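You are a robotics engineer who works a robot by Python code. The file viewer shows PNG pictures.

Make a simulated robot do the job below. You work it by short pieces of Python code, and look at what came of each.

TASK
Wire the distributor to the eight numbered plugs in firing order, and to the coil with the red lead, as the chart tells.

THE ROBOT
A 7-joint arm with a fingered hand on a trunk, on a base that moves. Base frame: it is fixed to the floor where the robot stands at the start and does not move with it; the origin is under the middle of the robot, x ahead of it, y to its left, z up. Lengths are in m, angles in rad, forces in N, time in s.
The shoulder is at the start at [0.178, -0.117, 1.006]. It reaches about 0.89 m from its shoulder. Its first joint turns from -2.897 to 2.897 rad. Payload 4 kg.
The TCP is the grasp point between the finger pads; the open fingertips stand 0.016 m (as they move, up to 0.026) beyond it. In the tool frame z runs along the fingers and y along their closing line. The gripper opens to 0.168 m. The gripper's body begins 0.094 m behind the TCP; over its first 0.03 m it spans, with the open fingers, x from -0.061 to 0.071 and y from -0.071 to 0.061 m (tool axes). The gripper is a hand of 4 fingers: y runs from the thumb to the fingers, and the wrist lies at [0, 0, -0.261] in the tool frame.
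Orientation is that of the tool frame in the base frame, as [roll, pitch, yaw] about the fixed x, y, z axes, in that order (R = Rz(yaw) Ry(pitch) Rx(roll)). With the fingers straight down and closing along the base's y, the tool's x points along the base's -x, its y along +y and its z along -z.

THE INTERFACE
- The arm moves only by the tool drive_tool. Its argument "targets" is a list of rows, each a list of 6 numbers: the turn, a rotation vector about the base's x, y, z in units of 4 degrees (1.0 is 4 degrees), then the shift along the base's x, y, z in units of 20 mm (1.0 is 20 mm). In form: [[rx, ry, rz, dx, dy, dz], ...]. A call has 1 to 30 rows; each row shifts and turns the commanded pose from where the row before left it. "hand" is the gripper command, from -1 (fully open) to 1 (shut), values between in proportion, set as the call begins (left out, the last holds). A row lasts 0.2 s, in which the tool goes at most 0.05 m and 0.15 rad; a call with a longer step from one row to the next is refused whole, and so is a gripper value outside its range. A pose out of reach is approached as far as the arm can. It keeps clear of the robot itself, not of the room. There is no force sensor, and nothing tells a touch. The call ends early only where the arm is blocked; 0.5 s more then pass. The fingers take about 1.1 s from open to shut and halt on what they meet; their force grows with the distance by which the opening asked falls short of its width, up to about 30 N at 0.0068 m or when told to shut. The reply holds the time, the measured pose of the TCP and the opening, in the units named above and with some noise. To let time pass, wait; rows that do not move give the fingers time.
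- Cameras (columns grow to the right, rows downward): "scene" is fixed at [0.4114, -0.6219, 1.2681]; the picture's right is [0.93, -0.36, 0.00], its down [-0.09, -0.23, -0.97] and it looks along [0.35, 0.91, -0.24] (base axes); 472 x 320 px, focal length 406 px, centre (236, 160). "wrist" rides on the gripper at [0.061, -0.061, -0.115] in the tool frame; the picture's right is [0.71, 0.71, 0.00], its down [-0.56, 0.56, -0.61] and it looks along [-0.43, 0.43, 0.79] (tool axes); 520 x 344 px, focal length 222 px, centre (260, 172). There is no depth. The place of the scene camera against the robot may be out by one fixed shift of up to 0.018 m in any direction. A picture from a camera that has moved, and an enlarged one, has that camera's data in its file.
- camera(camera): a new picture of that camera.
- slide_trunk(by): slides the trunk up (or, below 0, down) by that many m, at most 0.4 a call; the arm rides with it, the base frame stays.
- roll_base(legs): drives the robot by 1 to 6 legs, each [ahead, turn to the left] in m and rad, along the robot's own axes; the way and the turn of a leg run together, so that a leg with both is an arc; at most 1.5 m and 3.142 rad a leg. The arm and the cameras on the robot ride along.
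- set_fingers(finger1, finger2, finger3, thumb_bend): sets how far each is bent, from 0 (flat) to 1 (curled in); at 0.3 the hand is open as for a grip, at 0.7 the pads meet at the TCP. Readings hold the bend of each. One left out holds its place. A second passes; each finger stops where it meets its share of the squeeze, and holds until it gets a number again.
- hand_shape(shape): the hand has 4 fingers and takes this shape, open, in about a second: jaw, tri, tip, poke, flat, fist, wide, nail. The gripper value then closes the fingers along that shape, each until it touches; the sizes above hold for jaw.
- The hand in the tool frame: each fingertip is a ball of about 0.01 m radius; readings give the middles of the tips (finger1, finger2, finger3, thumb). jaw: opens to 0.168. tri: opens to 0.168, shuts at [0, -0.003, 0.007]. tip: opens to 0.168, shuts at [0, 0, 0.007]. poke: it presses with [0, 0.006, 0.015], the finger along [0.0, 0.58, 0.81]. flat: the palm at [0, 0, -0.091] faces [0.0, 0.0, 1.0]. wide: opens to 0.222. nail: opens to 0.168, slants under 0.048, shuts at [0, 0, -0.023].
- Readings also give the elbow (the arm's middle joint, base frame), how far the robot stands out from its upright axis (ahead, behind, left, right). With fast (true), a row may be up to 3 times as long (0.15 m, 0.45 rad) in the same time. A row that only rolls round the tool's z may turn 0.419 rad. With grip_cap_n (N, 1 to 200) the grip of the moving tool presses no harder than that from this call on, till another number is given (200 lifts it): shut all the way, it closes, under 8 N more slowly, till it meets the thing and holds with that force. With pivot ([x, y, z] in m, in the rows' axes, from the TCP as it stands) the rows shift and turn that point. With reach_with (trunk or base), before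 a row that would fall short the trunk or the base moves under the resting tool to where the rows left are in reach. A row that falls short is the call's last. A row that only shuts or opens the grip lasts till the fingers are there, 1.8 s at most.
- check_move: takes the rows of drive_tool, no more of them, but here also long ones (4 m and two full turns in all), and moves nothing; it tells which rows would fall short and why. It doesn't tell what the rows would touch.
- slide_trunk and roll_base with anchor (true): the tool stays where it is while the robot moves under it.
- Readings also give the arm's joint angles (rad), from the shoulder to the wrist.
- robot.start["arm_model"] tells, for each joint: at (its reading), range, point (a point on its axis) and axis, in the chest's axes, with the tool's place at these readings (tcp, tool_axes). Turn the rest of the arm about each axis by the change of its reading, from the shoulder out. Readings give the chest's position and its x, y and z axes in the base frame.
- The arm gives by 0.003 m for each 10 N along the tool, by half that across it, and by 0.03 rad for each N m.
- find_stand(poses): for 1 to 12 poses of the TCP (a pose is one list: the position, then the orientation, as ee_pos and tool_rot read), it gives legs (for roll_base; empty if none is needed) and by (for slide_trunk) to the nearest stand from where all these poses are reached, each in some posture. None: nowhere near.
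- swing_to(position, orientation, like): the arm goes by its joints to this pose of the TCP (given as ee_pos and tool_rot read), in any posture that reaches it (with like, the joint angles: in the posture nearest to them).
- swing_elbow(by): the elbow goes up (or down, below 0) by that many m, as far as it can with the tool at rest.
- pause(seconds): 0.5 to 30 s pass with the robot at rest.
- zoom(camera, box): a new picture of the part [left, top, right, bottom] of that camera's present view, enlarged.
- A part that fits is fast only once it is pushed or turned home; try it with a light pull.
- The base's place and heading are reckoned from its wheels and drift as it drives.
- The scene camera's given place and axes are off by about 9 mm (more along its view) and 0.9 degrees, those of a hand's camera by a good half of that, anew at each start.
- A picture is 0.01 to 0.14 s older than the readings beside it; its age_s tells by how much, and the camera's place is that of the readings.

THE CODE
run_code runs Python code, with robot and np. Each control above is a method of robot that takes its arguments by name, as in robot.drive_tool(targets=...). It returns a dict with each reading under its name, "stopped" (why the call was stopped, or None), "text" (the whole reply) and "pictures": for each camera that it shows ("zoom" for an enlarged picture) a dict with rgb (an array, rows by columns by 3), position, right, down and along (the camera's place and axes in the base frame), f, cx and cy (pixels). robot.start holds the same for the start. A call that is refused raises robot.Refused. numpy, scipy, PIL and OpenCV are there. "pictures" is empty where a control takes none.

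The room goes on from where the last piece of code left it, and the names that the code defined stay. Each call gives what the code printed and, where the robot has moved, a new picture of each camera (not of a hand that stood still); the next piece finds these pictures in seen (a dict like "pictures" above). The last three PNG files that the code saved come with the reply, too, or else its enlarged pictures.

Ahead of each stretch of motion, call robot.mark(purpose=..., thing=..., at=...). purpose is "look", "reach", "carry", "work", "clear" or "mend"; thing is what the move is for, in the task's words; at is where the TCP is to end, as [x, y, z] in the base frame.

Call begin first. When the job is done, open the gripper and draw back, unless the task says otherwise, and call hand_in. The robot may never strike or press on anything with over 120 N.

Request:
begin()

```text
The code runs in /workdir/runs/start0.
t: 0.0
ee_pos: [0.4494, -0.0782, 1.1259]
tool_rot: [-3.14, 0.0, 3.141]
finger_gap: 0.1681
shape: jaw
bend: [0.3, 0.3, 0.3, 0.3]
fingertips: [[0.0931, -0.0003, 0.0075], [-0.0003, 0.0935, 0.0065], [-0.092, 0.0001, 0.0075], [-0.0002, -0.0923, 0.0067]]
joint angles: [0.784, -0.822, -0.169, 1.738, -0.394, 1.573, -1.138]
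elbow: [0.1683, -0.1182, 1.3513]
trunk travel left (down, up): [-0.57, 0.02]
robot x, y, heading: [0.0018, -0.0008, 0.0]
stands out: [0.553, 0.255, 0.267, 0.267]
chest position: [0.0006, 0.0001, 1.086]
chest axes: [[1.0, 0.0, 0.0], [0.0, 1.0, 0.0], [0.0, 0.0, 1.0]]
at 0 s; pictures: scene, wrist
```

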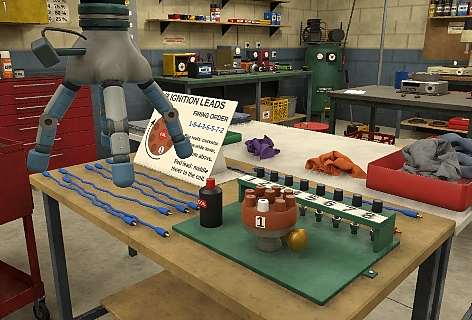

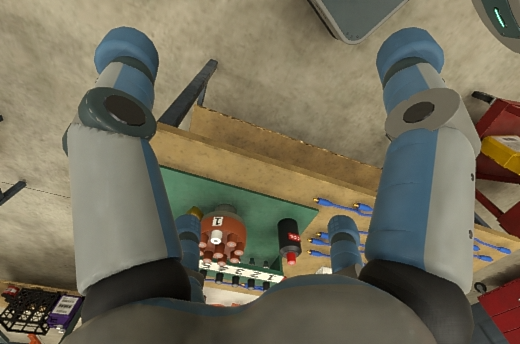

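```python
import json
print(robot.start.keys())
print(robot.start['text'] if 'text' in robot.start else '')
print(robot.start['arm_model'])
for k,p in robot.start['pictures'].items():
    print(k,{a:b for a,b in p.items() if a!='rgb'})
r=robot.zoom(camera='scene',box=[130,85,245,190])
r=robot.zoom(camera='scene',box=[225,155,345,260])
r=robot.zoom(camera='scene',box=[30,150,210,245])
```

```text
dict_keys(['stopped', 'text', 't', 'ee_pos', 'tool_rot', 'finger_gap', 'shape', 'bend', 'fingertips', 'joint angles', 'elbow', 'trunk travel left (down, up)', 'robot x, y, heading', 'stands out', 'chest position', 'chest axes', 'pictures', 'arm_model'])
t: 0.0
ee_pos: [0.4494, -0.0782, 1.1259]
tool_rot: [-3.14, 0.0, 3.141]
finger_gap: 0.1681
shape: jaw
bend: [0.3, 0.3, 0.3, 0.3]
fingertips: [[0.0931, -0.0003, 0.0075], [-0.0003, 0.0935, 0.0065], [-0.092, 0.0001, 0.0075], [-0.0002, -0.0923, 0.0067]]
joint angles: [0.784, -0.822, -0.169, 1.738, -0.394, 1.573, -1.138]
elbow: [0.1683, -0.1182, 1.3513]
trunk travel left (down, up): [-0.57, 0.02]
robot x, y, heading: [0.0018, -0.0008, 0.0]
stands out: [0.553, 0.255, 0.267, 0.267]
chest position: [0.0006, 0.0001, 1.086]
chest axes: [[1.0, 0.0, 0.0], [0.0, 1.0, 0.0], [0.0, 0.0, 1.0]]
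{'at': [0.78365, -0.82292, -0.1686, 1.73765, -0.39375, 1.57237, -1.13778], 'range': [[-2.86234, 2.86234], [-2.35619, 2.35619], [-1.46608, 2.05949], [0.03491, 2.56563], [-1.46608, 1.46608], [-2.00713, 2.00713], [-3.00197, 3.00197]], 'point': [[0.06, 0.0, -0.1597], [0.1776, -0.1172, -0.0797], [0.1776, -0.1172, 0.0001], [0.169, -0.1175, 0.2647], [0.3803, -0.1092, 0.301], [0.4483, -0.0778, 0.3011], [0.4483, -0.0778, 0.2311]], 'axis': [[0.0, 0.0, -1.0], [0.0, 0.0, -1.0], [-0.0392, 0.9992, 0.0], [-0.0392, 0.9992, 0.0], [0.0017, 0.0001, -1.0], [-0.4196, 0.9077, -0.0007], [0.0002, -0.0006, -1.0]], 'slides': [False, False, False, False, False, False, False], 'tcp': [0.4483, -0.078, 0.0403], 'tool_axes': [[-1.0, 0.0001, -0.0002], [0.0001, 1.0, -0.0006], [0.0002, -0.0006, -1.0]]}
scene {'position': array([ 0.4114, -0.6219,  1.2681]), 'right': array([ 0.9332, -0.3592,  0.    ]), 'down': array([-0.0877, -0.228 , -0.9697]), 'along': array([ 0.3484,  0.905 , -0.2443]), 'f': 405.9, 'cx': 236.0, 'cy': 160.0, 'age_s': 0.039}
wrist {'position': array([ 0.3887, -0.1393,  1.2423]), 'right': array([-0.708 ,  0.7063, -0.001 ]), 'down': array([0.5568, 0.559 , 0.6145]), 'along': array([ 0.4345,  0.4345, -0.7889]), 'f': 222.0, 'cx': 260.0, 'cy': 172.0, 'age_s': 0.026}
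at 0 s; pictures: 002_zoom.png, 003_zoom.png, 004_zoom.png
```

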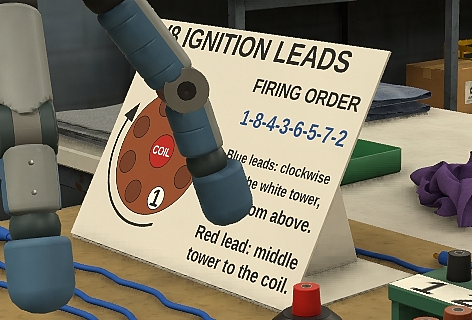

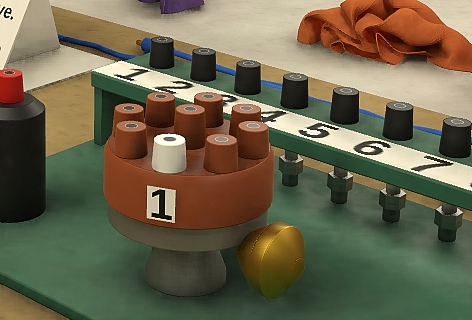

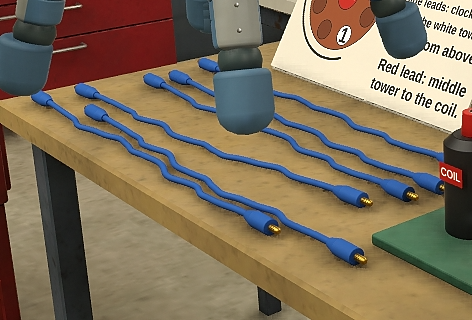

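```python
r=robot.zoom(camera='scene',box=[300,165,440,260])
r=robot.zoom(camera='scene',box=[180,150,280,220])
r=robot.zoom(camera='wrist',box=[150,170,380,325])
```

```text
at 0 s; pictures: 005_zoom.png, 006_zoom.png, 007_zoom.png
```

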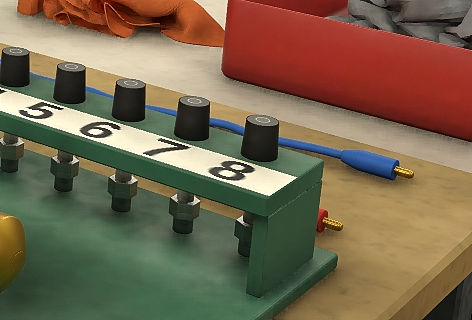

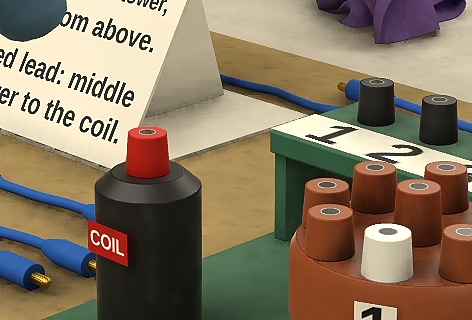

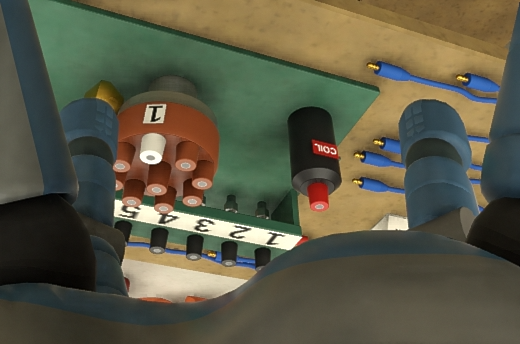

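```python
r=robot.zoom(camera='wrist',box=[290,170,520,325])
r=robot.zoom(camera='scene',box=[150,120,472,320])
r=robot.zoom(camera='scene',box=[0,100,240,260])
```

```text
at 0 s; pictures: 008_zoom.png, 009_zoom.png, 010_zoom.png
```

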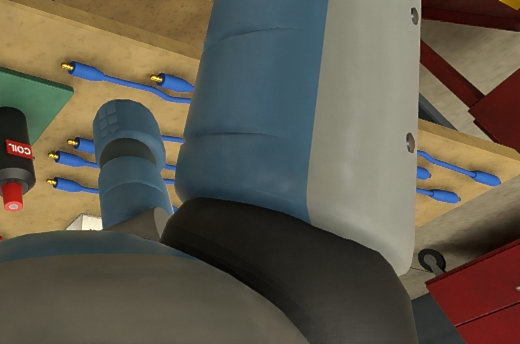

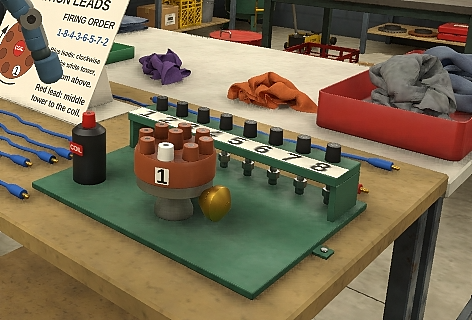

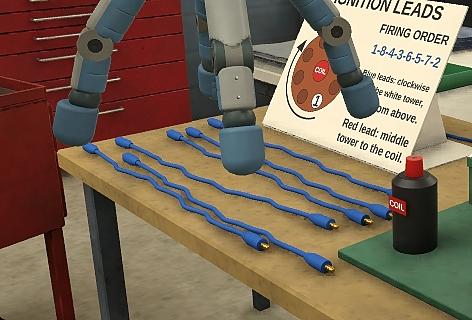

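```python
import numpy as np, cv2, pickle, os
from PIL import Image, ImageDraw
from scipy.spatial.transform import Rotation as Rot
from scipy.optimize import least_squares
np.set_printoptions(precision=4,suppress=True,linewidth=160)
def Z(cam,box):
    r=robot.zoom(camera=cam,box=[float(b) for b in box]); p=r['pictures']['zoom']; return p
def ray(p,u,v):
    d=p['along']+p['right']*(u-p['cx'])/p['f']+p['down']*(v-p['cy'])/p['f']
    return p['position'],d/np.linalg.norm(d)
def proj(p,X):
    d=np.asarray(X)-p['position']; z=d@p['along']
    return np.stack([p['cx']+p['f']*(d@p['right'])/z,p['cy']+p['f']*(d@p['down'])/z],-1)
def tri(rays):
    A=np.zeros((3,3));b=np.zeros(3)
    for o,d in rays:
        M=np.eye(3)-np.outer(d,d);A+=M;b+=M@o
    X=np.linalg.solve(A,b)
    return X,[np.linalg.norm((np.eye(3)-np.outer(d,d))@(X-o)) for o,d in rays]
def onz(p,u,v,z):
    o,d=ray(p,u,v);return o+d*(z-o[2])/d[2]
def save(img,name,s=1):
    im=Image.fromarray(np.asarray(img).astype(np.uint8))
    if s!=1: im=im.resize((int(im.width*s),int(im.height*s)),Image.BICUBIC)
    im.save(name)
S0=robot.start['pictures']['scene'];W0=robot.start['pictures']['wrist']
a=Z('scene',[232,165,310,218]);b=Z('wrist',[185,205,271,262])
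for p in (a,b): print({k:v for k,v in p.items() if k!='rgb'},p['rgb'].shape)
r=robot.zoom(camera='scene',box=[232,165,310,218]);print(r.keys(),r['text'])
save(a['rgb'],'a.png',2);save(b['rgb'],'b.png',2)
```

```text
{'position': array([ 0.4114, -0.6219,  1.2681]), 'right': array([ 0.9332, -0.3592,  0.    ]), 'down': array([-0.0877, -0.228 , -0.9697]), 'along': array([ 0.3484,  0.905 , -0.2443]), 'f': 2450.9, 'cx': 24.7, 'cy': -30.2, 'age_s': 0.039} (320, 472, 3)
{'position': array([ 0.3887, -0.1393,  1.2423]), 'right': array([-0.708 ,  0.7063, -0.001 ]), 'down': array([0.5568, 0.559 , 0.6145]), 'along': array([ 0.4345,  0.4345, -0.7889]), 'f': 1339.6, 'cx': 453.1, 'cy': -199.2, 'age_s': 0.026} (344, 520, 3)
dict_keys(['stopped', 'text', '6.04 times; it has an f, cx and cy of its own', 'pictures']) 6.04 times; it has an f, cx and cy of its own
at 0 s; pictures: a.png, b.png
```

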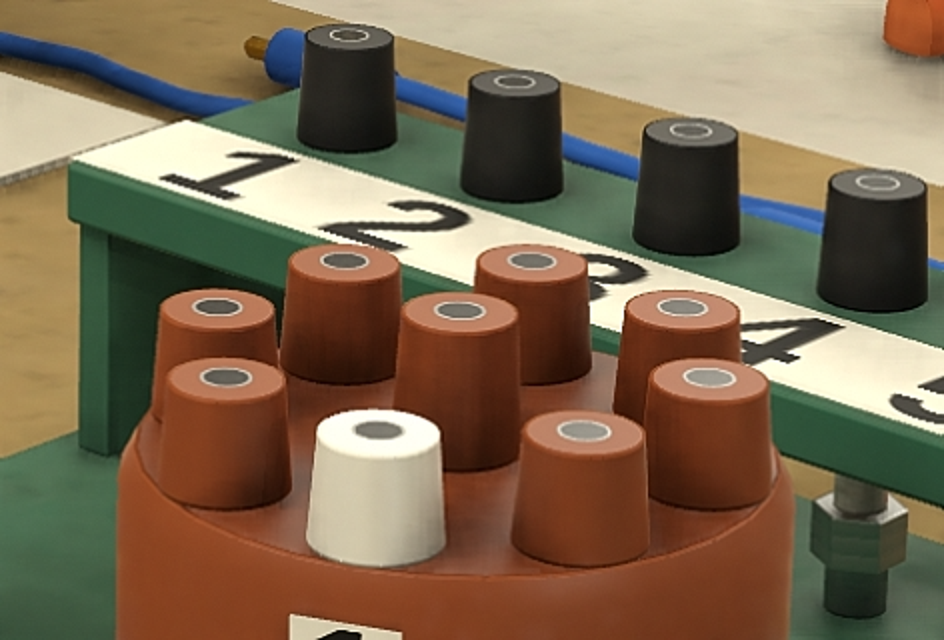

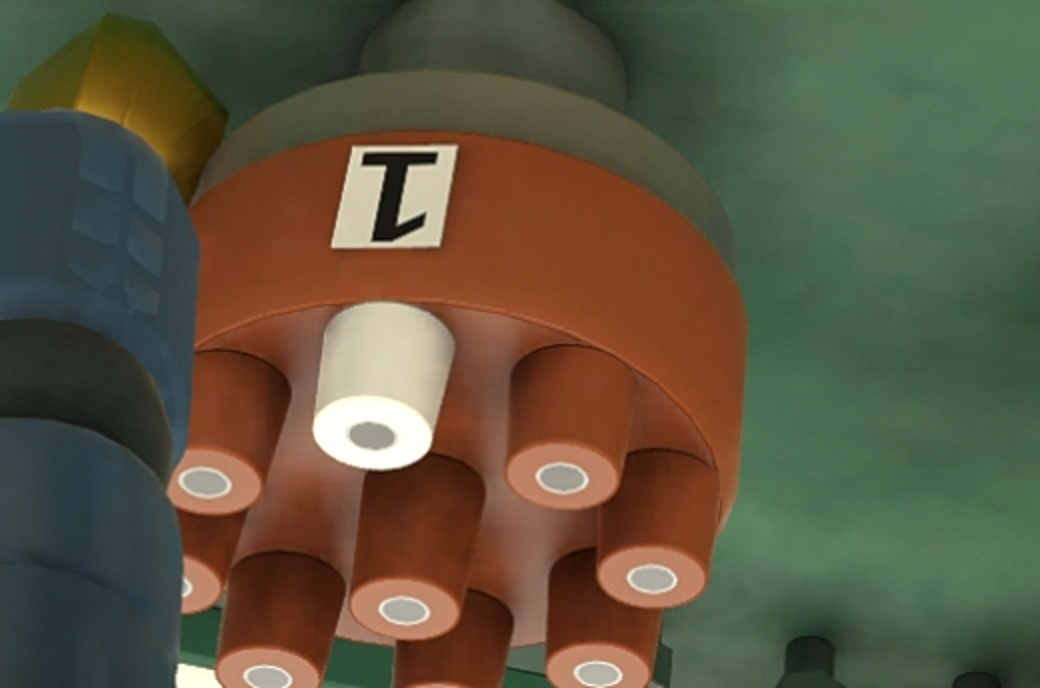

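```python
sc={'T0':(378,430),'T1':(226,377),'T2':(215,307),'T3':(343,261),'T4':(532,261),'T5':(681,307),'T6':(709,377),'T7':(583,430),'C':(461,310),'P1':(349,35),'P2':(515,81),'P3':(691,130),'P4':(877,182)}
wr={'T0':(372,435),'T1':(561,478),'T2':(651,578),'T3':(597,675),'T7':(204,482),'C':(404,609),'T5':(268,678)}
for k in wr:
    X,e=tri([ray(a,sc[k][0]/2,sc[k][1]/2),ray(b,wr[k][0]/2,wr[k][1]/2)]);print(k,X,np.round(e,4))
sA,wA=a,b
c=Z('scene',[180,165,258,218]);d=Z('wrist',[262,212,348,269]);e_=Z('scene',[110,195,188,248])
save(c['rgb'],'a.png',2);save(d['rgb'],'b.png',2);save(e_['rgb'],'c.png',2)
```

```text
T0 [0.7289 0.0693 0.9846] [0.0107 0.0107]
T1 [0.7136 0.0975 0.9866] [0.0108 0.0108]
T2 [0.7238 0.1269 0.9881] [0.0112 0.0112]
T3 [0.7551 0.1416 0.9878] [0.0117 0.0117]
T7 [0.7613 0.0585 0.9836] [0.0109 0.0109]
C [0.7588 0.1007 0.9909] [0.0117 0.0117]
T5 [0.8032 0.1032 0.9849] [0.0119 0.0119]
at 0 s; pictures: a.png, b.png, c.png
```

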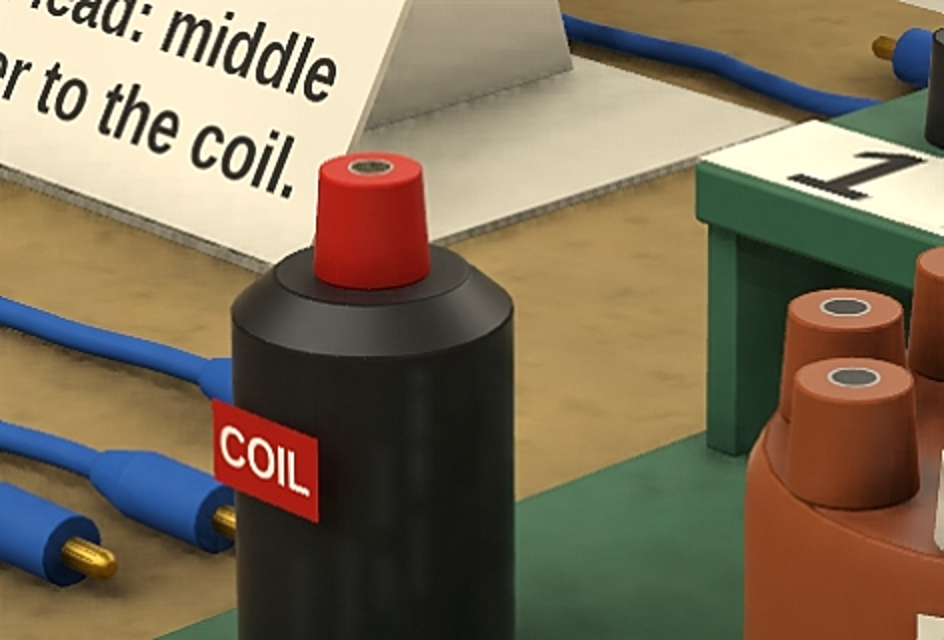

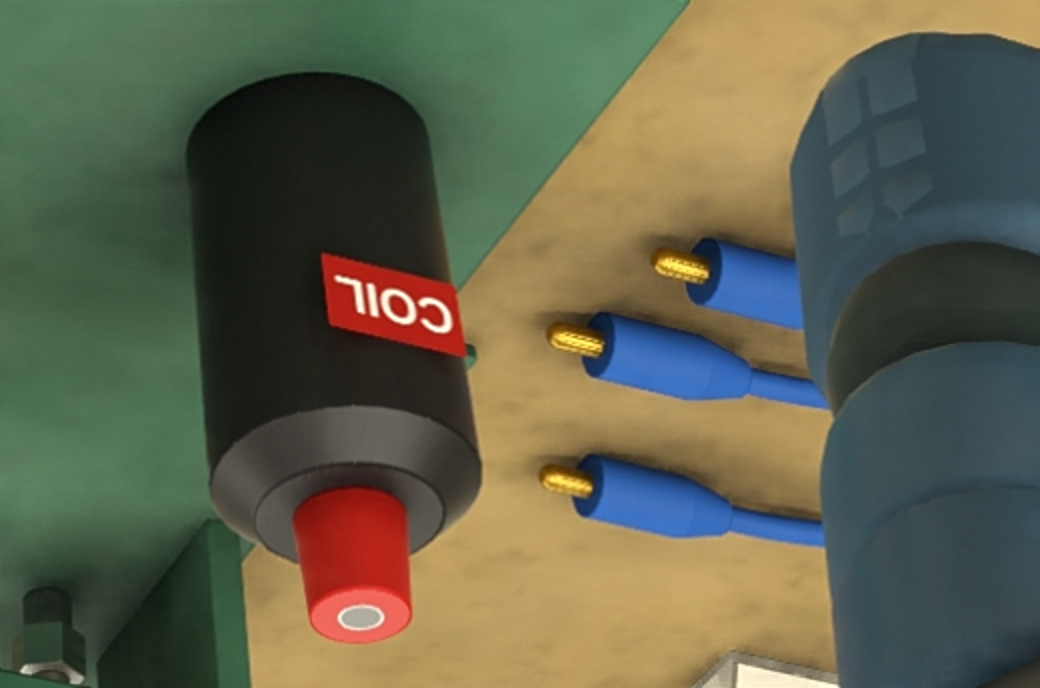

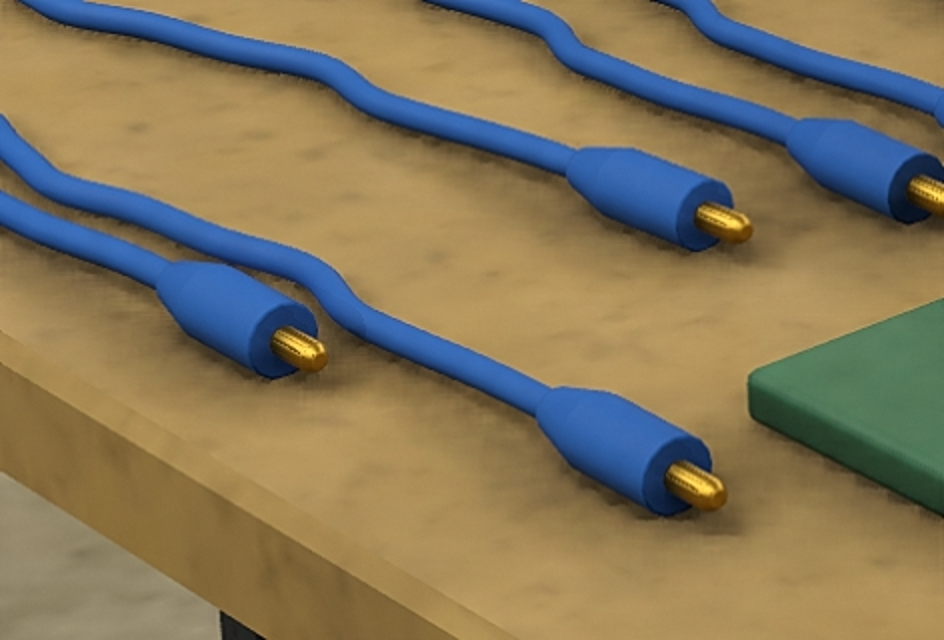

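```python
print('coil',tri([ray(c,371/2,167/2),ray(d,360/2,617/2)]))
print('pinA',tri([ray(e_,748/2,232/2),ray(d,654/2,262/2)]))
print('pinA',tri([ray(c,112/2,566/2),ray(d,549/2,334/2)]))
zt=0.86
for n,(u,v) in dict(L1a=(131,222),L2a=(168,236),L3a=(171,213),L4a=(188,211),L5a=(199,208),L1b=(64,178),L2b=(45,173),L3b=(61,170),L4b=(87,166),L5b=(96,165),L6b=(108,160),far=(421,216),red=(401,232),tab1=(29,176),tab2=(457,222),brd1=(172,228),brd2=(323,303),brd3=(400,241),chart1=(134,162),chart2=(203,188)).items():
    print(n,onz(S0,u,v,zt))
for k in ['P1','P2','P3','P4']: print(k,onz(sA,sc[k][0]/2,sc[k][1]/2,0.98))
```

```text
coil (array([0.6705, 0.2339, 0.9893]), [np.float64(0.011779828703492406), np.float64(0.011779828703492522)])
pinA (array([0.5944, 0.2547, 0.9206]), [np.float64(0.006528717239342543), np.float64(0.006528717239342369)])
pinA (array([0.6383, 0.2793, 0.9076]), [np.float64(0.0018712045743022568), np.float64(0.0018712045743020107)])
L1a [0.5087 0.3797 0.86  ]
L2a [0.5797 0.2621 0.86  ]
L3a [0.6177 0.4044 0.86  ]
L4a [0.6644 0.4022 0.86  ]
L5a [0.699  0.4135 0.86  ]
L1b [0.3391 0.8655 0.86  ]
L2b [0.2728 0.9591 0.86  ]
L3b [0.326  0.9823 0.86  ]
L4b [0.4186 1.0088 0.86  ]
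L5b [0.4519 1.0123 0.86  ]
L6b [0.5018 1.0791 0.86  ]
far [1.2335 0.1443 0.86  ]
red [1.1095 0.0825 0.86  ]
tab1 [0.2222 0.937  0.86  ]
tab2 [1.2882 0.0797 0.86  ]
brd1 [0.5986 0.3046 0.86  ]
brd2 [ 0.7719 -0.1011  0.86  ]
brd3 [1.0713 0.044  0.86  ]
chart1 [0.5973 1.0069 0.86  ]
chart2 [0.7609 0.5826 0.86  ]
P1 [0.8534 0.3399 0.98  ]
P2 [0.8712 0.2926 0.98  ]
P3 [0.8887 0.2457 0.98  ]
P4 [0.9059 0.1993 0.98  ]
at 0 s; pictures: none, as the robot has not moved
```

```python
import time
print([m for m in dir(robot) if not m.startswith('_')])
h1=Z('scene',[10,0,230,150]);h2=Z('scene',[10,60,230,210])
save(h1['rgb'],'a.png',2);save(h2['rgb'],'b.png',2)
```

```text
['Refused', 'start']
at 0 s; pictures: a.png, b.png
```

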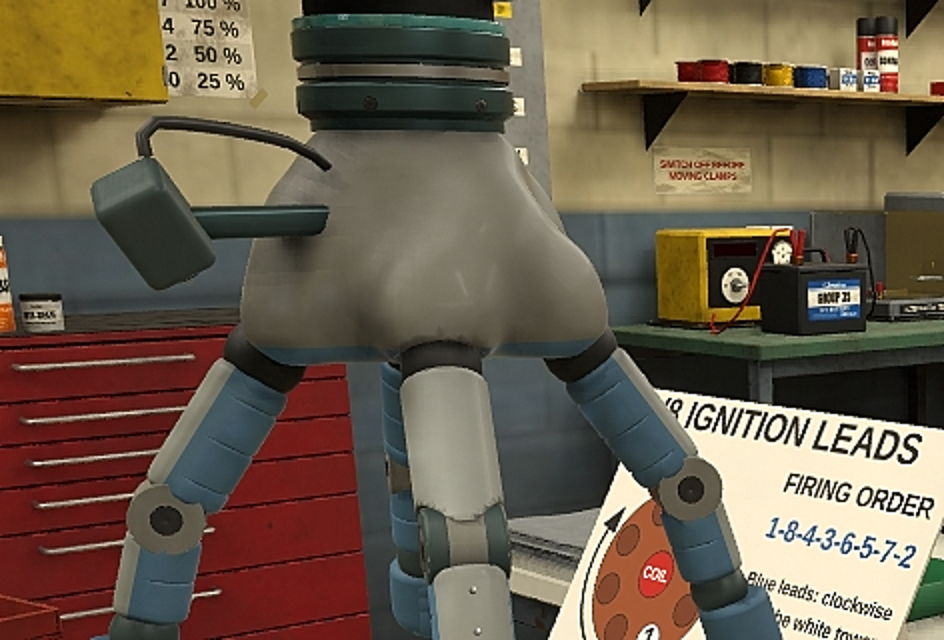

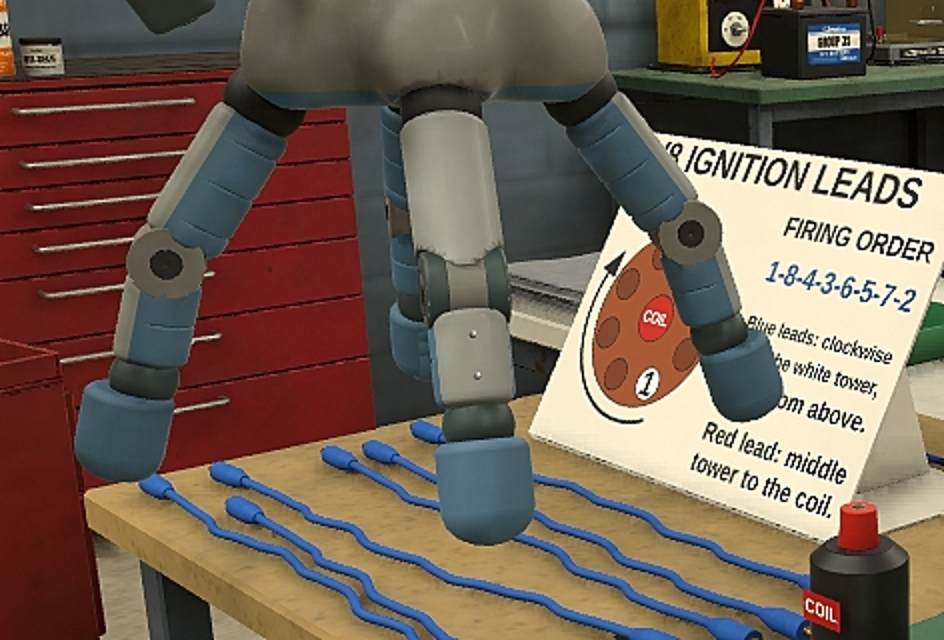

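```python
st=robot.start
def Rof(r): return Rot.from_euler('xyz',r['tool_rot']).as_matrix()
R0=Rof(st);p0=np.array(st['ee_pos'])
tips=np.array(st['fingertips'])@R0.T+p0
im=Image.fromarray(h2['rgb']).resize((944,640),Image.BICUBIC);dr=ImageDraw.Draw(im)
for t in tips:
    u,v=proj(h2,t)*2; rr=0.01*h2['f']*2/((t-h2['position'])@h2['along'])
    dr.ellipse([u-rr,v-rr,u+rr,v+rr],outline='yellow');print(u,v,rr)
im.save('a.png')
AM=st['arm_model'];q0=np.array(AM['at']);QL=np.array(AM['range']);PT=np.array(AM['point']);AX=np.array(AM['axis']);AX/=np.linalg.norm(AX,axis=1)[:,None]
def fk(q,full=False):
    R=np.eye(3);t=np.zeros(3);pts=[];axs=[]
    for i in range(7):
        pts.append(R@PT[i]+t);axs.append(R@AX[i])
        Ri=Rot.from_rotvec(AX[i]*(q[i]-q0[i])).as_matrix()
        t=t+R@(PT[i]-Ri@PT[i]);R=R@Ri
    p=R@np.array(AM['tcp'])+t;Rt=R@np.array(AM['tool_axes']).T
    return (p,Rt,np.array(pts),np.array(axs)) if full else (p,Rt)
print(fk(np.array(st['joint angles'])))
print(fk(np.zeros(7),True))
```

```text
128.11357602587555 515.3473670031351 34.01475326705854
433.10399167397077 414.69866518339217 27.650807244905717
743.7094432143165 456.149507903055 30.17723351244571
488.6054197063568 570.1981496527136 37.805241474472076
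(array([ 0.4481, -0.0784,  0.0403]), array([[-1.    ,  0.0009, -0.0003],
       [ 0.0009,  1.    , -0.0009],
       [ 0.0003, -0.0009, -1.    ]]))
(array([0.2262, 0.0001, 0.8096]), array([[ 0.    , -1.    ,  0.0001],
       [ 1.    ,  0.    ,  0.0001],
       [-0.0001,  0.0001,  1.    ]]), array([[ 0.06  ,  0.    , -0.1597],
       [ 0.226 , -0.    , -0.0797],
       [ 0.226 , -0.    ,  0.0001],
       [ 0.2619,  0.    ,  0.2624],
       [ 0.226 ,  0.    ,  0.4739],
       [ 0.226 ,  0.    ,  0.5488],
       [ 0.226 ,  0.0001,  0.6188]]), array([[ 0.    ,  0.    , -1.    ],
       [ 0.    ,  0.    , -1.    ],
       [ 0.0001,  1.    ,  0.    ],
       [ 0.0001,  1.    ,  0.    ],
       [ 1.    , -0.    , -0.    ],
       [ 0.0001,  1.    , -0.    ],
       [ 0.0001,  0.0001,  1.    ]]))
at 0 s; pictures: a.png
```

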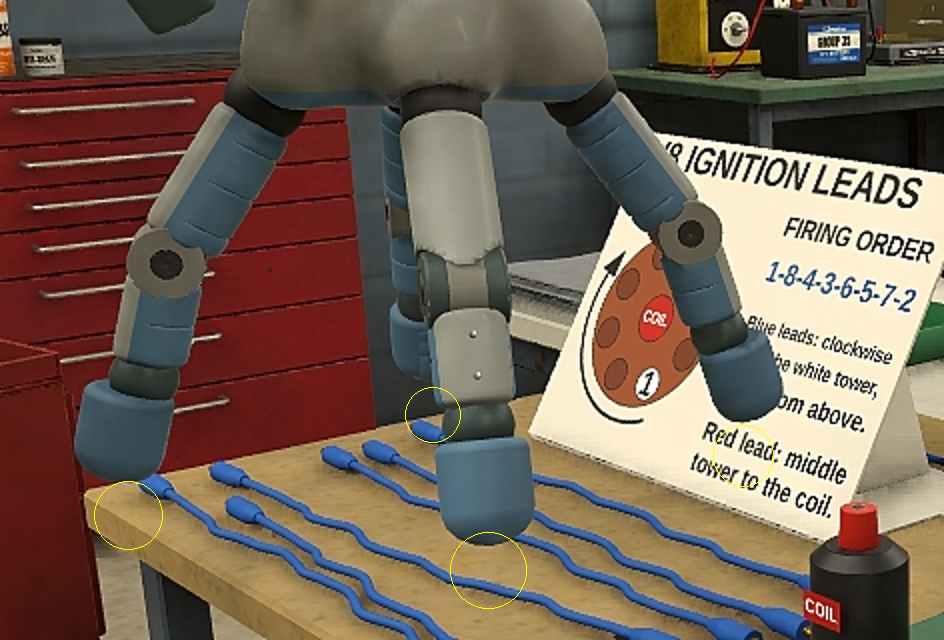

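```python
f1=Z('wrist',[280,180,366,237]);f2=Z('wrist',[195,250,281,307]);f3=Z('wrist',[434,225,520,282]);f4=Z('scene',[30,150,108,203])
save(np.vstack([f1['rgb'],f2['rgb']]),'a.png',2);save(f3['rgb'],'b.png',2);save(f4['rgb'],'c.png',2)
```

```text
at 0 s; pictures: a.png, b.png, c.png
```

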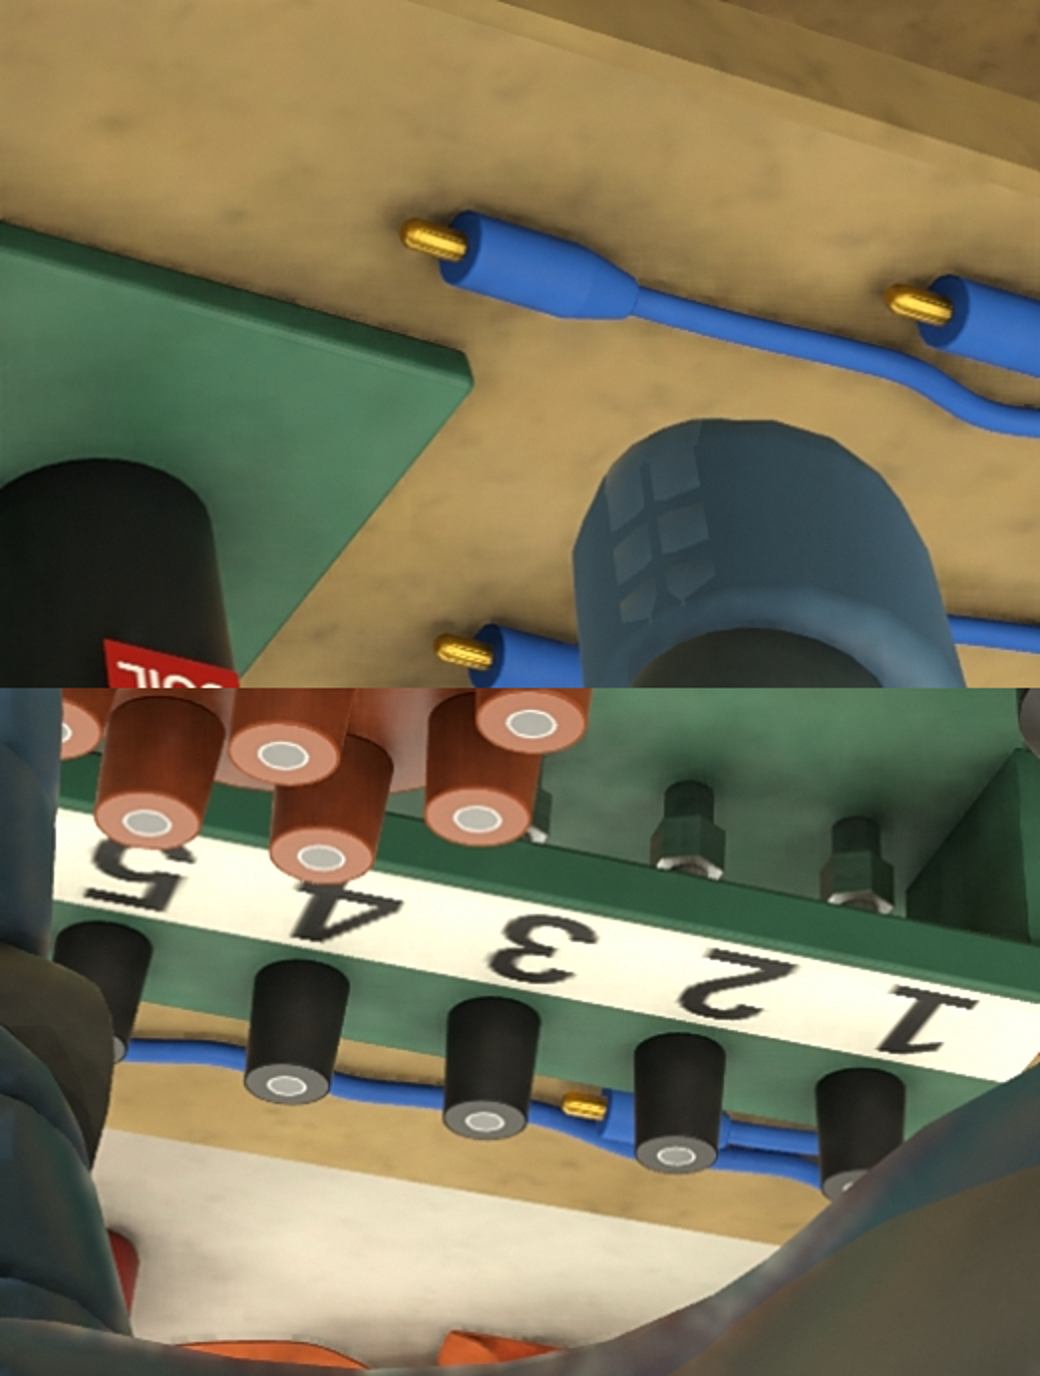

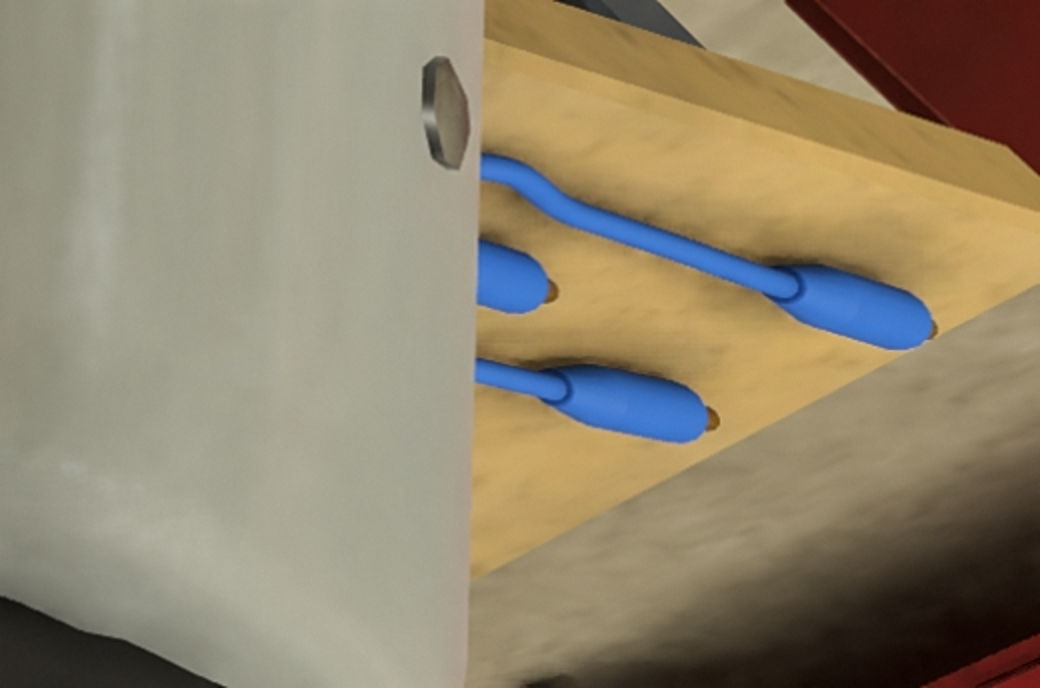

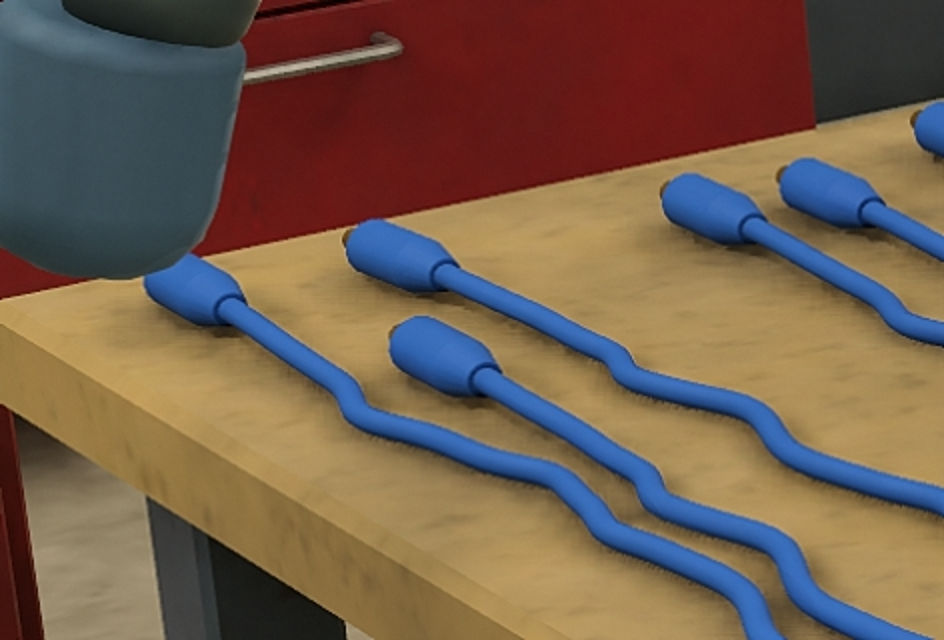

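```python
def norm(p,u,v): return np.array([(u-p['cx'])/p['f'],(v-p['cy'])/p['f']])
def camR(p):
    M=np.stack([p['right'],p['down'],p['along']],1);U,_,Vt=np.linalg.svd(M);return U@Vt
OS={};OW={}
for k,(u,v) in sc.items(): OS[k]=norm(sA,u/2,v/2)
for k,(u,v) in wr.items(): OW[k]=norm(wA,u/2,v/2)
OS['coil']=norm(c,371/2,167/2);OW['coil']=norm(d,360/2,617/2)
for k,(u,v) in dict(T4=(321,857),P4=(286,1085),P3=(484,1121),P2=(676,1156)).items(): OW[k]=norm(f2,u/2,(v-688)/2)
OS['bc']=norm(e_,751/2,378/2);OW['bc']=norm(f1,472/2,385/2)
OS['L2tip']=norm(e_,714/2,494/2);OW['L2tip']=norm(f1,416/2,235/2)
OS['L1tip']=norm(e_,315/2,356/2);OW['L1tip']=norm(f1,901/2,300/2)
OS['L3tip']=norm(e_,740/2,229/2);OW['L3tip']=norm(d,667/2,264/2)
OS['L1b']=norm(f4,232/2,311/2);OW['L1b']=norm(f3,788/2,283/2)
OS['L3b']=norm(f4,444/2,276/2);OW['L3b']=norm(f3,556/2,385/2)
keys=[k for k in OS if k in OW]
RS,RW=camR(S0),camR(W0)
hand_s={0:(119,440),2:(742,383),3:(487,497)}
def unpack(x): return Rot.from_rotvec(x[0:3]).as_matrix()@RS,S0['position']+x[3:6],Rot.from_rotvec(x[6:9]).as_matrix()@RW,W0['position']+x[9:12],x[12:].reshape(-1,3)
def pj(R,t,X): d=(X-t)@R;return d[...,:2]/d[...,2:]
def res(x):
    Rs,ts,Rw,tw,X=unpack(x);r=[x[0:3]/0.01,x[3:6]/0.012,x[6:9]/0.006,x[9:12]/0.004]
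    for k,Xi in zip(keys,X): r+= [(pj(Rs,ts,Xi)-OS[k])/0.0004,(pj(Rw,tw,Xi)-OW[k])/0.0007]
    for i,(u,v) in hand_s.items(): r.append((pj(Rs,ts,tips[i])-norm(h2,u/2,v/2))/0.003)
    D=dict(zip(keys,X))
    zs=np.array([D[k][2] for k in ['L1tip','L2tip','L3tip','L1b','L3b']]);r.append((zs-zs.mean())/0.001)
    zs=np.array([D[k][2] for k in ['T0','T1','T2','T3','T4','T5','T7']]);r.append((zs-zs.mean())/0.0003)
    return np.concatenate(r)
X0=[tri([(S0['position'],(lambda v:v/np.linalg.norm(v))(RS@np.r_[OS[k],1])),(W0['position'],(lambda v:v/np.linalg.norm(v))(RW@np.r_[OW[k],1]))])[0] for k in keys]
s=least_squares(res,np.r_[np.zeros(12),np.ravel(X0)])
print(s.cost,s.x[:12]);Rs,ts,Rw,tw,X=unpack(s.x)
for k,Xi in zip(keys,X): print(k,Xi)
def fixS(p):
    q=dict(p);q['position']=ts;q['right'],q['down'],q['along']=Rs.T;return q
```

```text
1837.275559277306 [-0.0489  0.016   0.0011  0.0033  0.0219 -0.0017 -0.0379 -0.0017 -0.0017 -0.0063 -0.0095 -0.0016]
T0 [0.7208 0.051  0.9646]
T1 [0.7069 0.0807 0.9643]
T2 [0.7175 0.1105 0.9642]
T3 [0.7472 0.1238 0.9642]
T4 [0.7779 0.1121 0.9642]
T5 [0.7918 0.0828 0.9645]
T7 [0.7513 0.0391 0.9648]
C [0.7499 0.0821 0.9696]
P2 [0.8559 0.2756 0.9352]
P3 [0.875  0.2332 0.9362]
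P4 [0.8936 0.1905 0.9375]
coil [0.6716 0.2308 0.9535]
bc [0.5803 0.2425 0.8456]
L2tip [0.562  0.1952 0.8494]
L1tip [0.502  0.2742 0.851 ]
L3tip [0.5995 0.2725 0.8691]
L1b [0.3028 0.6783 0.8594]
L3b [0.3516 0.6884 0.8593]
at 0 s; pictures: none, as the robot has not moved
```

```python
OS['L3tip']=norm(c,103/2,562/2)
s=least_squares(res,np.r_[np.zeros(12),np.ravel(X0)])
print(s.cost,s.x[:12]);Rs,ts,Rw,tw,X=unpack(s.x)
for k,Xi in zip(keys,X): print(k,Xi,(pj(Rs,ts,Xi)-OS[k])*2450,(pj(Rw,tw,Xi)-OW[k])*1340)
zt=dict(zip(keys,X))['L2tip'][2]
S1=fixS(S0)
for n,(u,v) in dict(L1a=(131,222),L2a=(168,236),L3a=(171,213),L4a=(188,211),L5a=(199,208),L2b=(64,178),L1b=(45,173),L3b=(61,170),L4b=(87,166),L5b=(96,165),L6b=(108,160),far=(421,216),red=(401,232),brd1=(172,228),brd2=(323,299),brd3=(400,241)).items():
    print(n,onz(S1,u,v,zt))
for n,(u,v) in dict(tab1=(29,176),tab2=(457,222),tab3=(250,310),chart1=(134,162),chart2=(203,188)).items():
    print(n,onz(S1,u,v,zt-0.008))
```

```text
9.841809264726253 [-0.0304  0.0076 -0.0024 -0.0008  0.0022 -0.0059 -0.0014 -0.0008  0.0001  0.0005 -0.0002 -0.0045]
T0 [0.7427 0.0806 0.956 ] [-0.3948 -0.2074] [-0.3855  0.1838]
T1 [0.7285 0.1123 0.956 ] [ 0.0017 -0.2595] [-0.0346 -0.1328]
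T2 [0.7404 0.1446 0.9562] [0.4438 0.0419] [ 0.3955 -0.2947]
T3 [0.7724 0.1593 0.9562] [ 0.5958 -0.3227] [ 0.4933 -0.605 ]
T4 [0.805  0.1469 0.9561] [-0.0291  0.0801] [-0.0163  0.0647]
T5 [0.8192 0.1153 0.9561] [ 0.0832 -0.0086] [ 0.078  -0.0696]
T7 [0.7751 0.0681 0.956 ] [-0.1301 -0.0903] [-0.1346  0.0525]
C [0.7742 0.1139 0.9616] [-0.3117  0.5486] [-0.2089  0.5165]
P2 [0.8899 0.3231 0.9294] [ 0.007  -0.0148] [ 0.0048 -0.0138]
P3 [0.9102 0.278  0.9293] [-0.0397  0.0866] [-0.028   0.0815]
P4 [0.9301 0.2327 0.9293] [-0.04    0.0892] [-0.0285  0.0846]
coil [0.6917 0.2718 0.9485] [ 0.0655 -0.0927] [ 0.0425 -0.0901]
bc [0.5977 0.2949 0.8287] [ 0.4351 -0.3264] [ 0.3162 -0.4618]
L2tip [0.5798 0.2496 0.8268] [-0.615   0.0032] [-0.5275  0.3669]
L1tip [0.5159 0.3403 0.8272] [-0.1546  0.0048] [-0.122   0.0897]
L3tip [0.6594 0.372  0.8277] [0.2001 0.2608] [0.2195 0.045 ]
L1b [0.2931 0.8419 0.8272] [-0.7241 -0.167 ] [-0.4739  0.2524]
L3b [0.3495 0.8533 0.8275] [0.6543 0.4174] [ 0.4748 -0.0874]
L1a [0.5063 0.3606 0.8268]
L2a [0.5776 0.2499 0.8268]
L3a [0.6137 0.3812 0.8268]
L4a [0.6597 0.3783 0.8268]
L5a [0.6935 0.388  0.8268]
L2b [0.3412 0.799  0.8268]
L1b [0.2784 0.8814 0.8268]
L3b [0.3296 0.8998 0.8268]
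L4b [0.418  0.9198 0.8268]
L5b [0.4497 0.9218 0.8268]
L6b [0.4968 0.9768 0.8268]
far [1.2278 0.1283 0.8268]
red [1.1087 0.0716 0.8268]
brd1 [0.5959 0.2893 0.8268]
brd2 [ 0.7831 -0.0918  0.8268]
brd3 [1.0725 0.0353 0.8268]
tab1 [0.2262 0.891  0.8188]
tab2 [1.3012 0.0789 0.8188]
tab3 [ 0.6539 -0.0641  0.8188]
chart1 [0.5908 0.9414 0.8188]
chart2 [0.7568 0.5611 0.8188]
at 0 s; pictures: none, as the robot has not moved
```

```python
robot.mark(purpose='reach',thing='first blue lead (hand preshape)',at=[0.449,-0.078,1.126])
r=robot.set_fingers(finger3=1.0,finger1=0.0)
print(r['text'])
h3=Z('scene',[10,30,230,180]);save(h3['rgb'],'a.png',2)
```

```text
t: 1.4
ee_pos: [0.4495, -0.0782, 1.1259]
tool_rot: [-3.14, 0.0, 3.141]
finger_gap: 0.1423
shape: fingers
bend: [0.04, 0.3, 0.56, 0.3]
fingertips: [[0.1245, -0.0001, -0.0139], [-0.0003, 0.0935, 0.0065], [-0.037, -0.0002, 0.0117], [-0.0002, -0.0923, 0.0067]]
joint angles: [0.784, -0.822, -0.169, 1.738, -0.394, 1.573, -1.138]
elbow: [0.1683, -0.1182, 1.3513]
trunk travel left (down, up): [-0.57, 0.02]
robot x, y, heading: [0.0018, -0.0008, 0.0]
stands out: [0.522, 0.255, 0.267, 0.267]
chest position: [0.0006, 0.0001, 1.086]
chest axes: [[1.0, 0.0, 0.0], [0.0, 1.0, 0.0], [0.0, 0.0, 1.0]]
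at 1 s; pictures: scene, wrist, a.png
```

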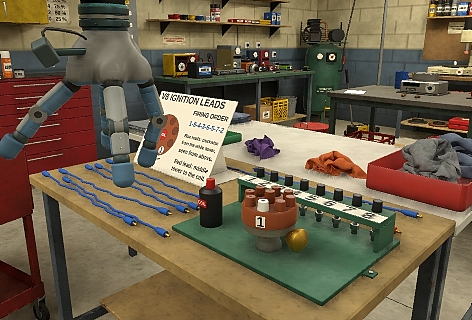

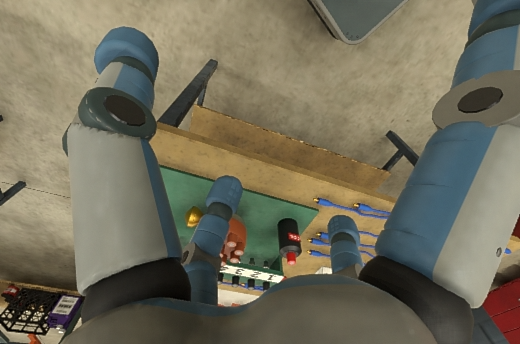

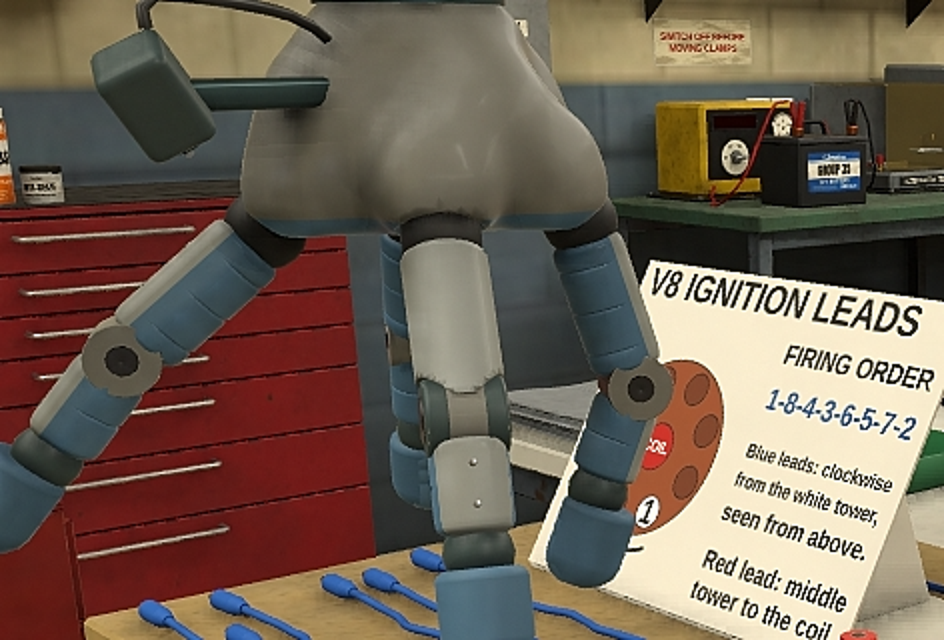

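```python
r=robot.camera(camera='scene');print(r['text'])
r=robot.pause(seconds=1.0);print(r['text'])
h3=Z('scene',[10,30,230,180]);save(h3['rgb'],'a.png',2)
```

```text
taken
t: 2.4
ee_pos: [0.4495, -0.0782, 1.1259]
tool_rot: [-3.14, 0.0, 3.141]
finger_gap: 0.1418
shape: fingers
bend: [0.04, 0.3, 0.8, 0.3]
fingertips: [[0.1245, -0.0001, -0.0139], [-0.0003, 0.0935, 0.0065], [0.0102, -0.0002, -0.0101], [-0.0002, -0.0923, 0.0067]]
joint angles: [0.784, -0.822, -0.169, 1.738, -0.394, 1.573, -1.138]
elbow: [0.1683, -0.1182, 1.3513]
trunk travel left (down, up): [-0.57, 0.02]
robot x, y, heading: [0.0018, -0.0008, 0.0]
stands out: [0.507, 0.255, 0.267, 0.267]
chest position: [0.0006, 0.0001, 1.086]
chest axes: [[1.0, 0.0, 0.0], [0.0, 1.0, 0.0], [0.0, 0.0, 1.0]]
at 2 s; pictures: scene, wrist, a.png
```

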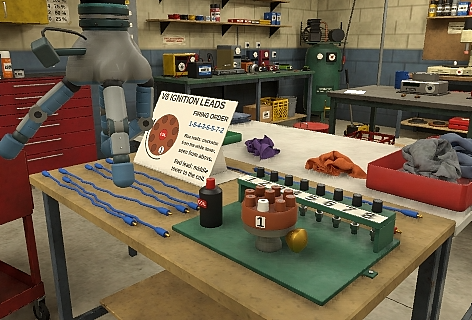

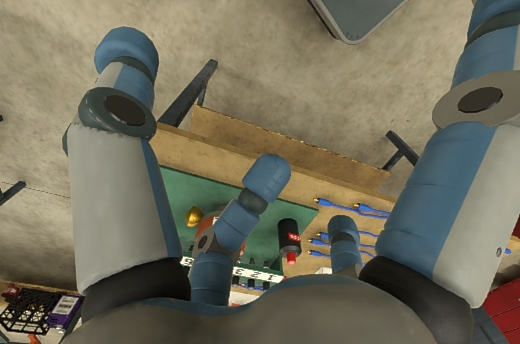

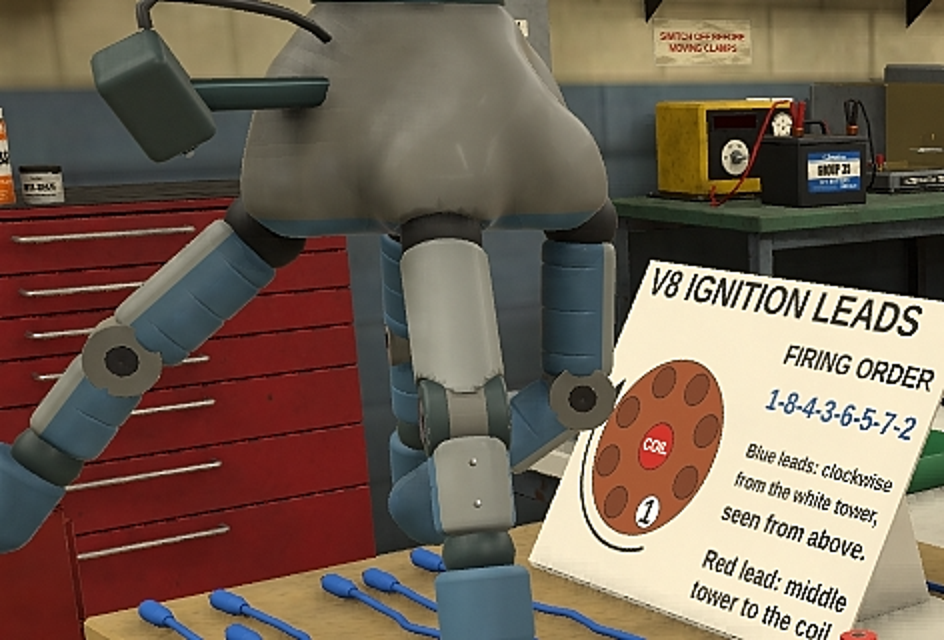

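```python
W=seen['wrist']
g1=Z('wrist',[280,0,440,106]);g2=Z('scene',[20,200,250,320])
save(g1['rgb'],'a.png',2);save(g2['rgb'],'b.png',2)
TH=0.418;U=np.array([np.cos(TH),np.sin(TH),0]);V=np.array([-np.sin(TH),np.cos(TH),0]);RT=np.stack([U,V,[0,0,1]],1)
def uv(X): return np.asarray(X)@RT
def xy(Y): return np.asarray(Y)@RT.T
for z in (0.0,0.1,0.2,0.3,0.4):
    print(z,'base',onz(W,350,43,z),onz(W,405,5,z),onz(W,312,3,z),'shelf',uv(onz(W,195,107,z)),uv(onz(W,392,173,z)),'S',uv(onz(S1,100,303,z)),'leg',uv(onz(W,213,61,z)))
```

```text
0.0 base [0.1979 0.2898 0.    ] [-0.0546  0.3324  0.    ] [0.2353 0.0331 0.    ] shelf [ 0.8932 -0.4593 -0.    ] [0.8712 0.9413 0.    ] S [0.9013 1.0049 0.    ] leg [ 0.6182 -0.4202  0.    ]
0.1 base [0.2133 0.2553 0.1   ] [-0.0189  0.2944  0.1   ] [0.2477 0.0192 0.1   ] shelf [ 0.8454 -0.4453  0.1   ] [0.8251 0.8426 0.1   ] S [0.8397 0.8672 0.1   ] leg [ 0.5925 -0.4093  0.1   ]
0.2 base [0.2286 0.2208 0.2   ] [0.0167 0.2565 0.2   ] [0.26   0.0053 0.2   ] shelf [ 0.7975 -0.4313  0.2   ] [0.7791 0.7439 0.2   ] S [0.7781 0.7295 0.2   ] leg [ 0.5667 -0.3985  0.2   ]
0.3 base [0.244  0.1862 0.3   ] [0.0524 0.2185 0.3   ] [ 0.2724 -0.0086  0.3   ] shelf [ 0.7496 -0.4172  0.3   ] [0.733  0.6452 0.3   ] S [0.7165 0.5919 0.3   ] leg [ 0.541  -0.3876  0.3   ]
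0.4 base [0.2594 0.1517 0.4   ] [0.0881 0.1805 0.4   ] [ 0.2847 -0.0224  0.4   ] shelf [ 0.7018 -0.4032  0.4   ] [0.6869 0.5464 0.4   ] S [0.6549 0.4542 0.4   ] leg [ 0.5153 -0.3767  0.4   ]
at 2 s; pictures: a.png, b.png
```

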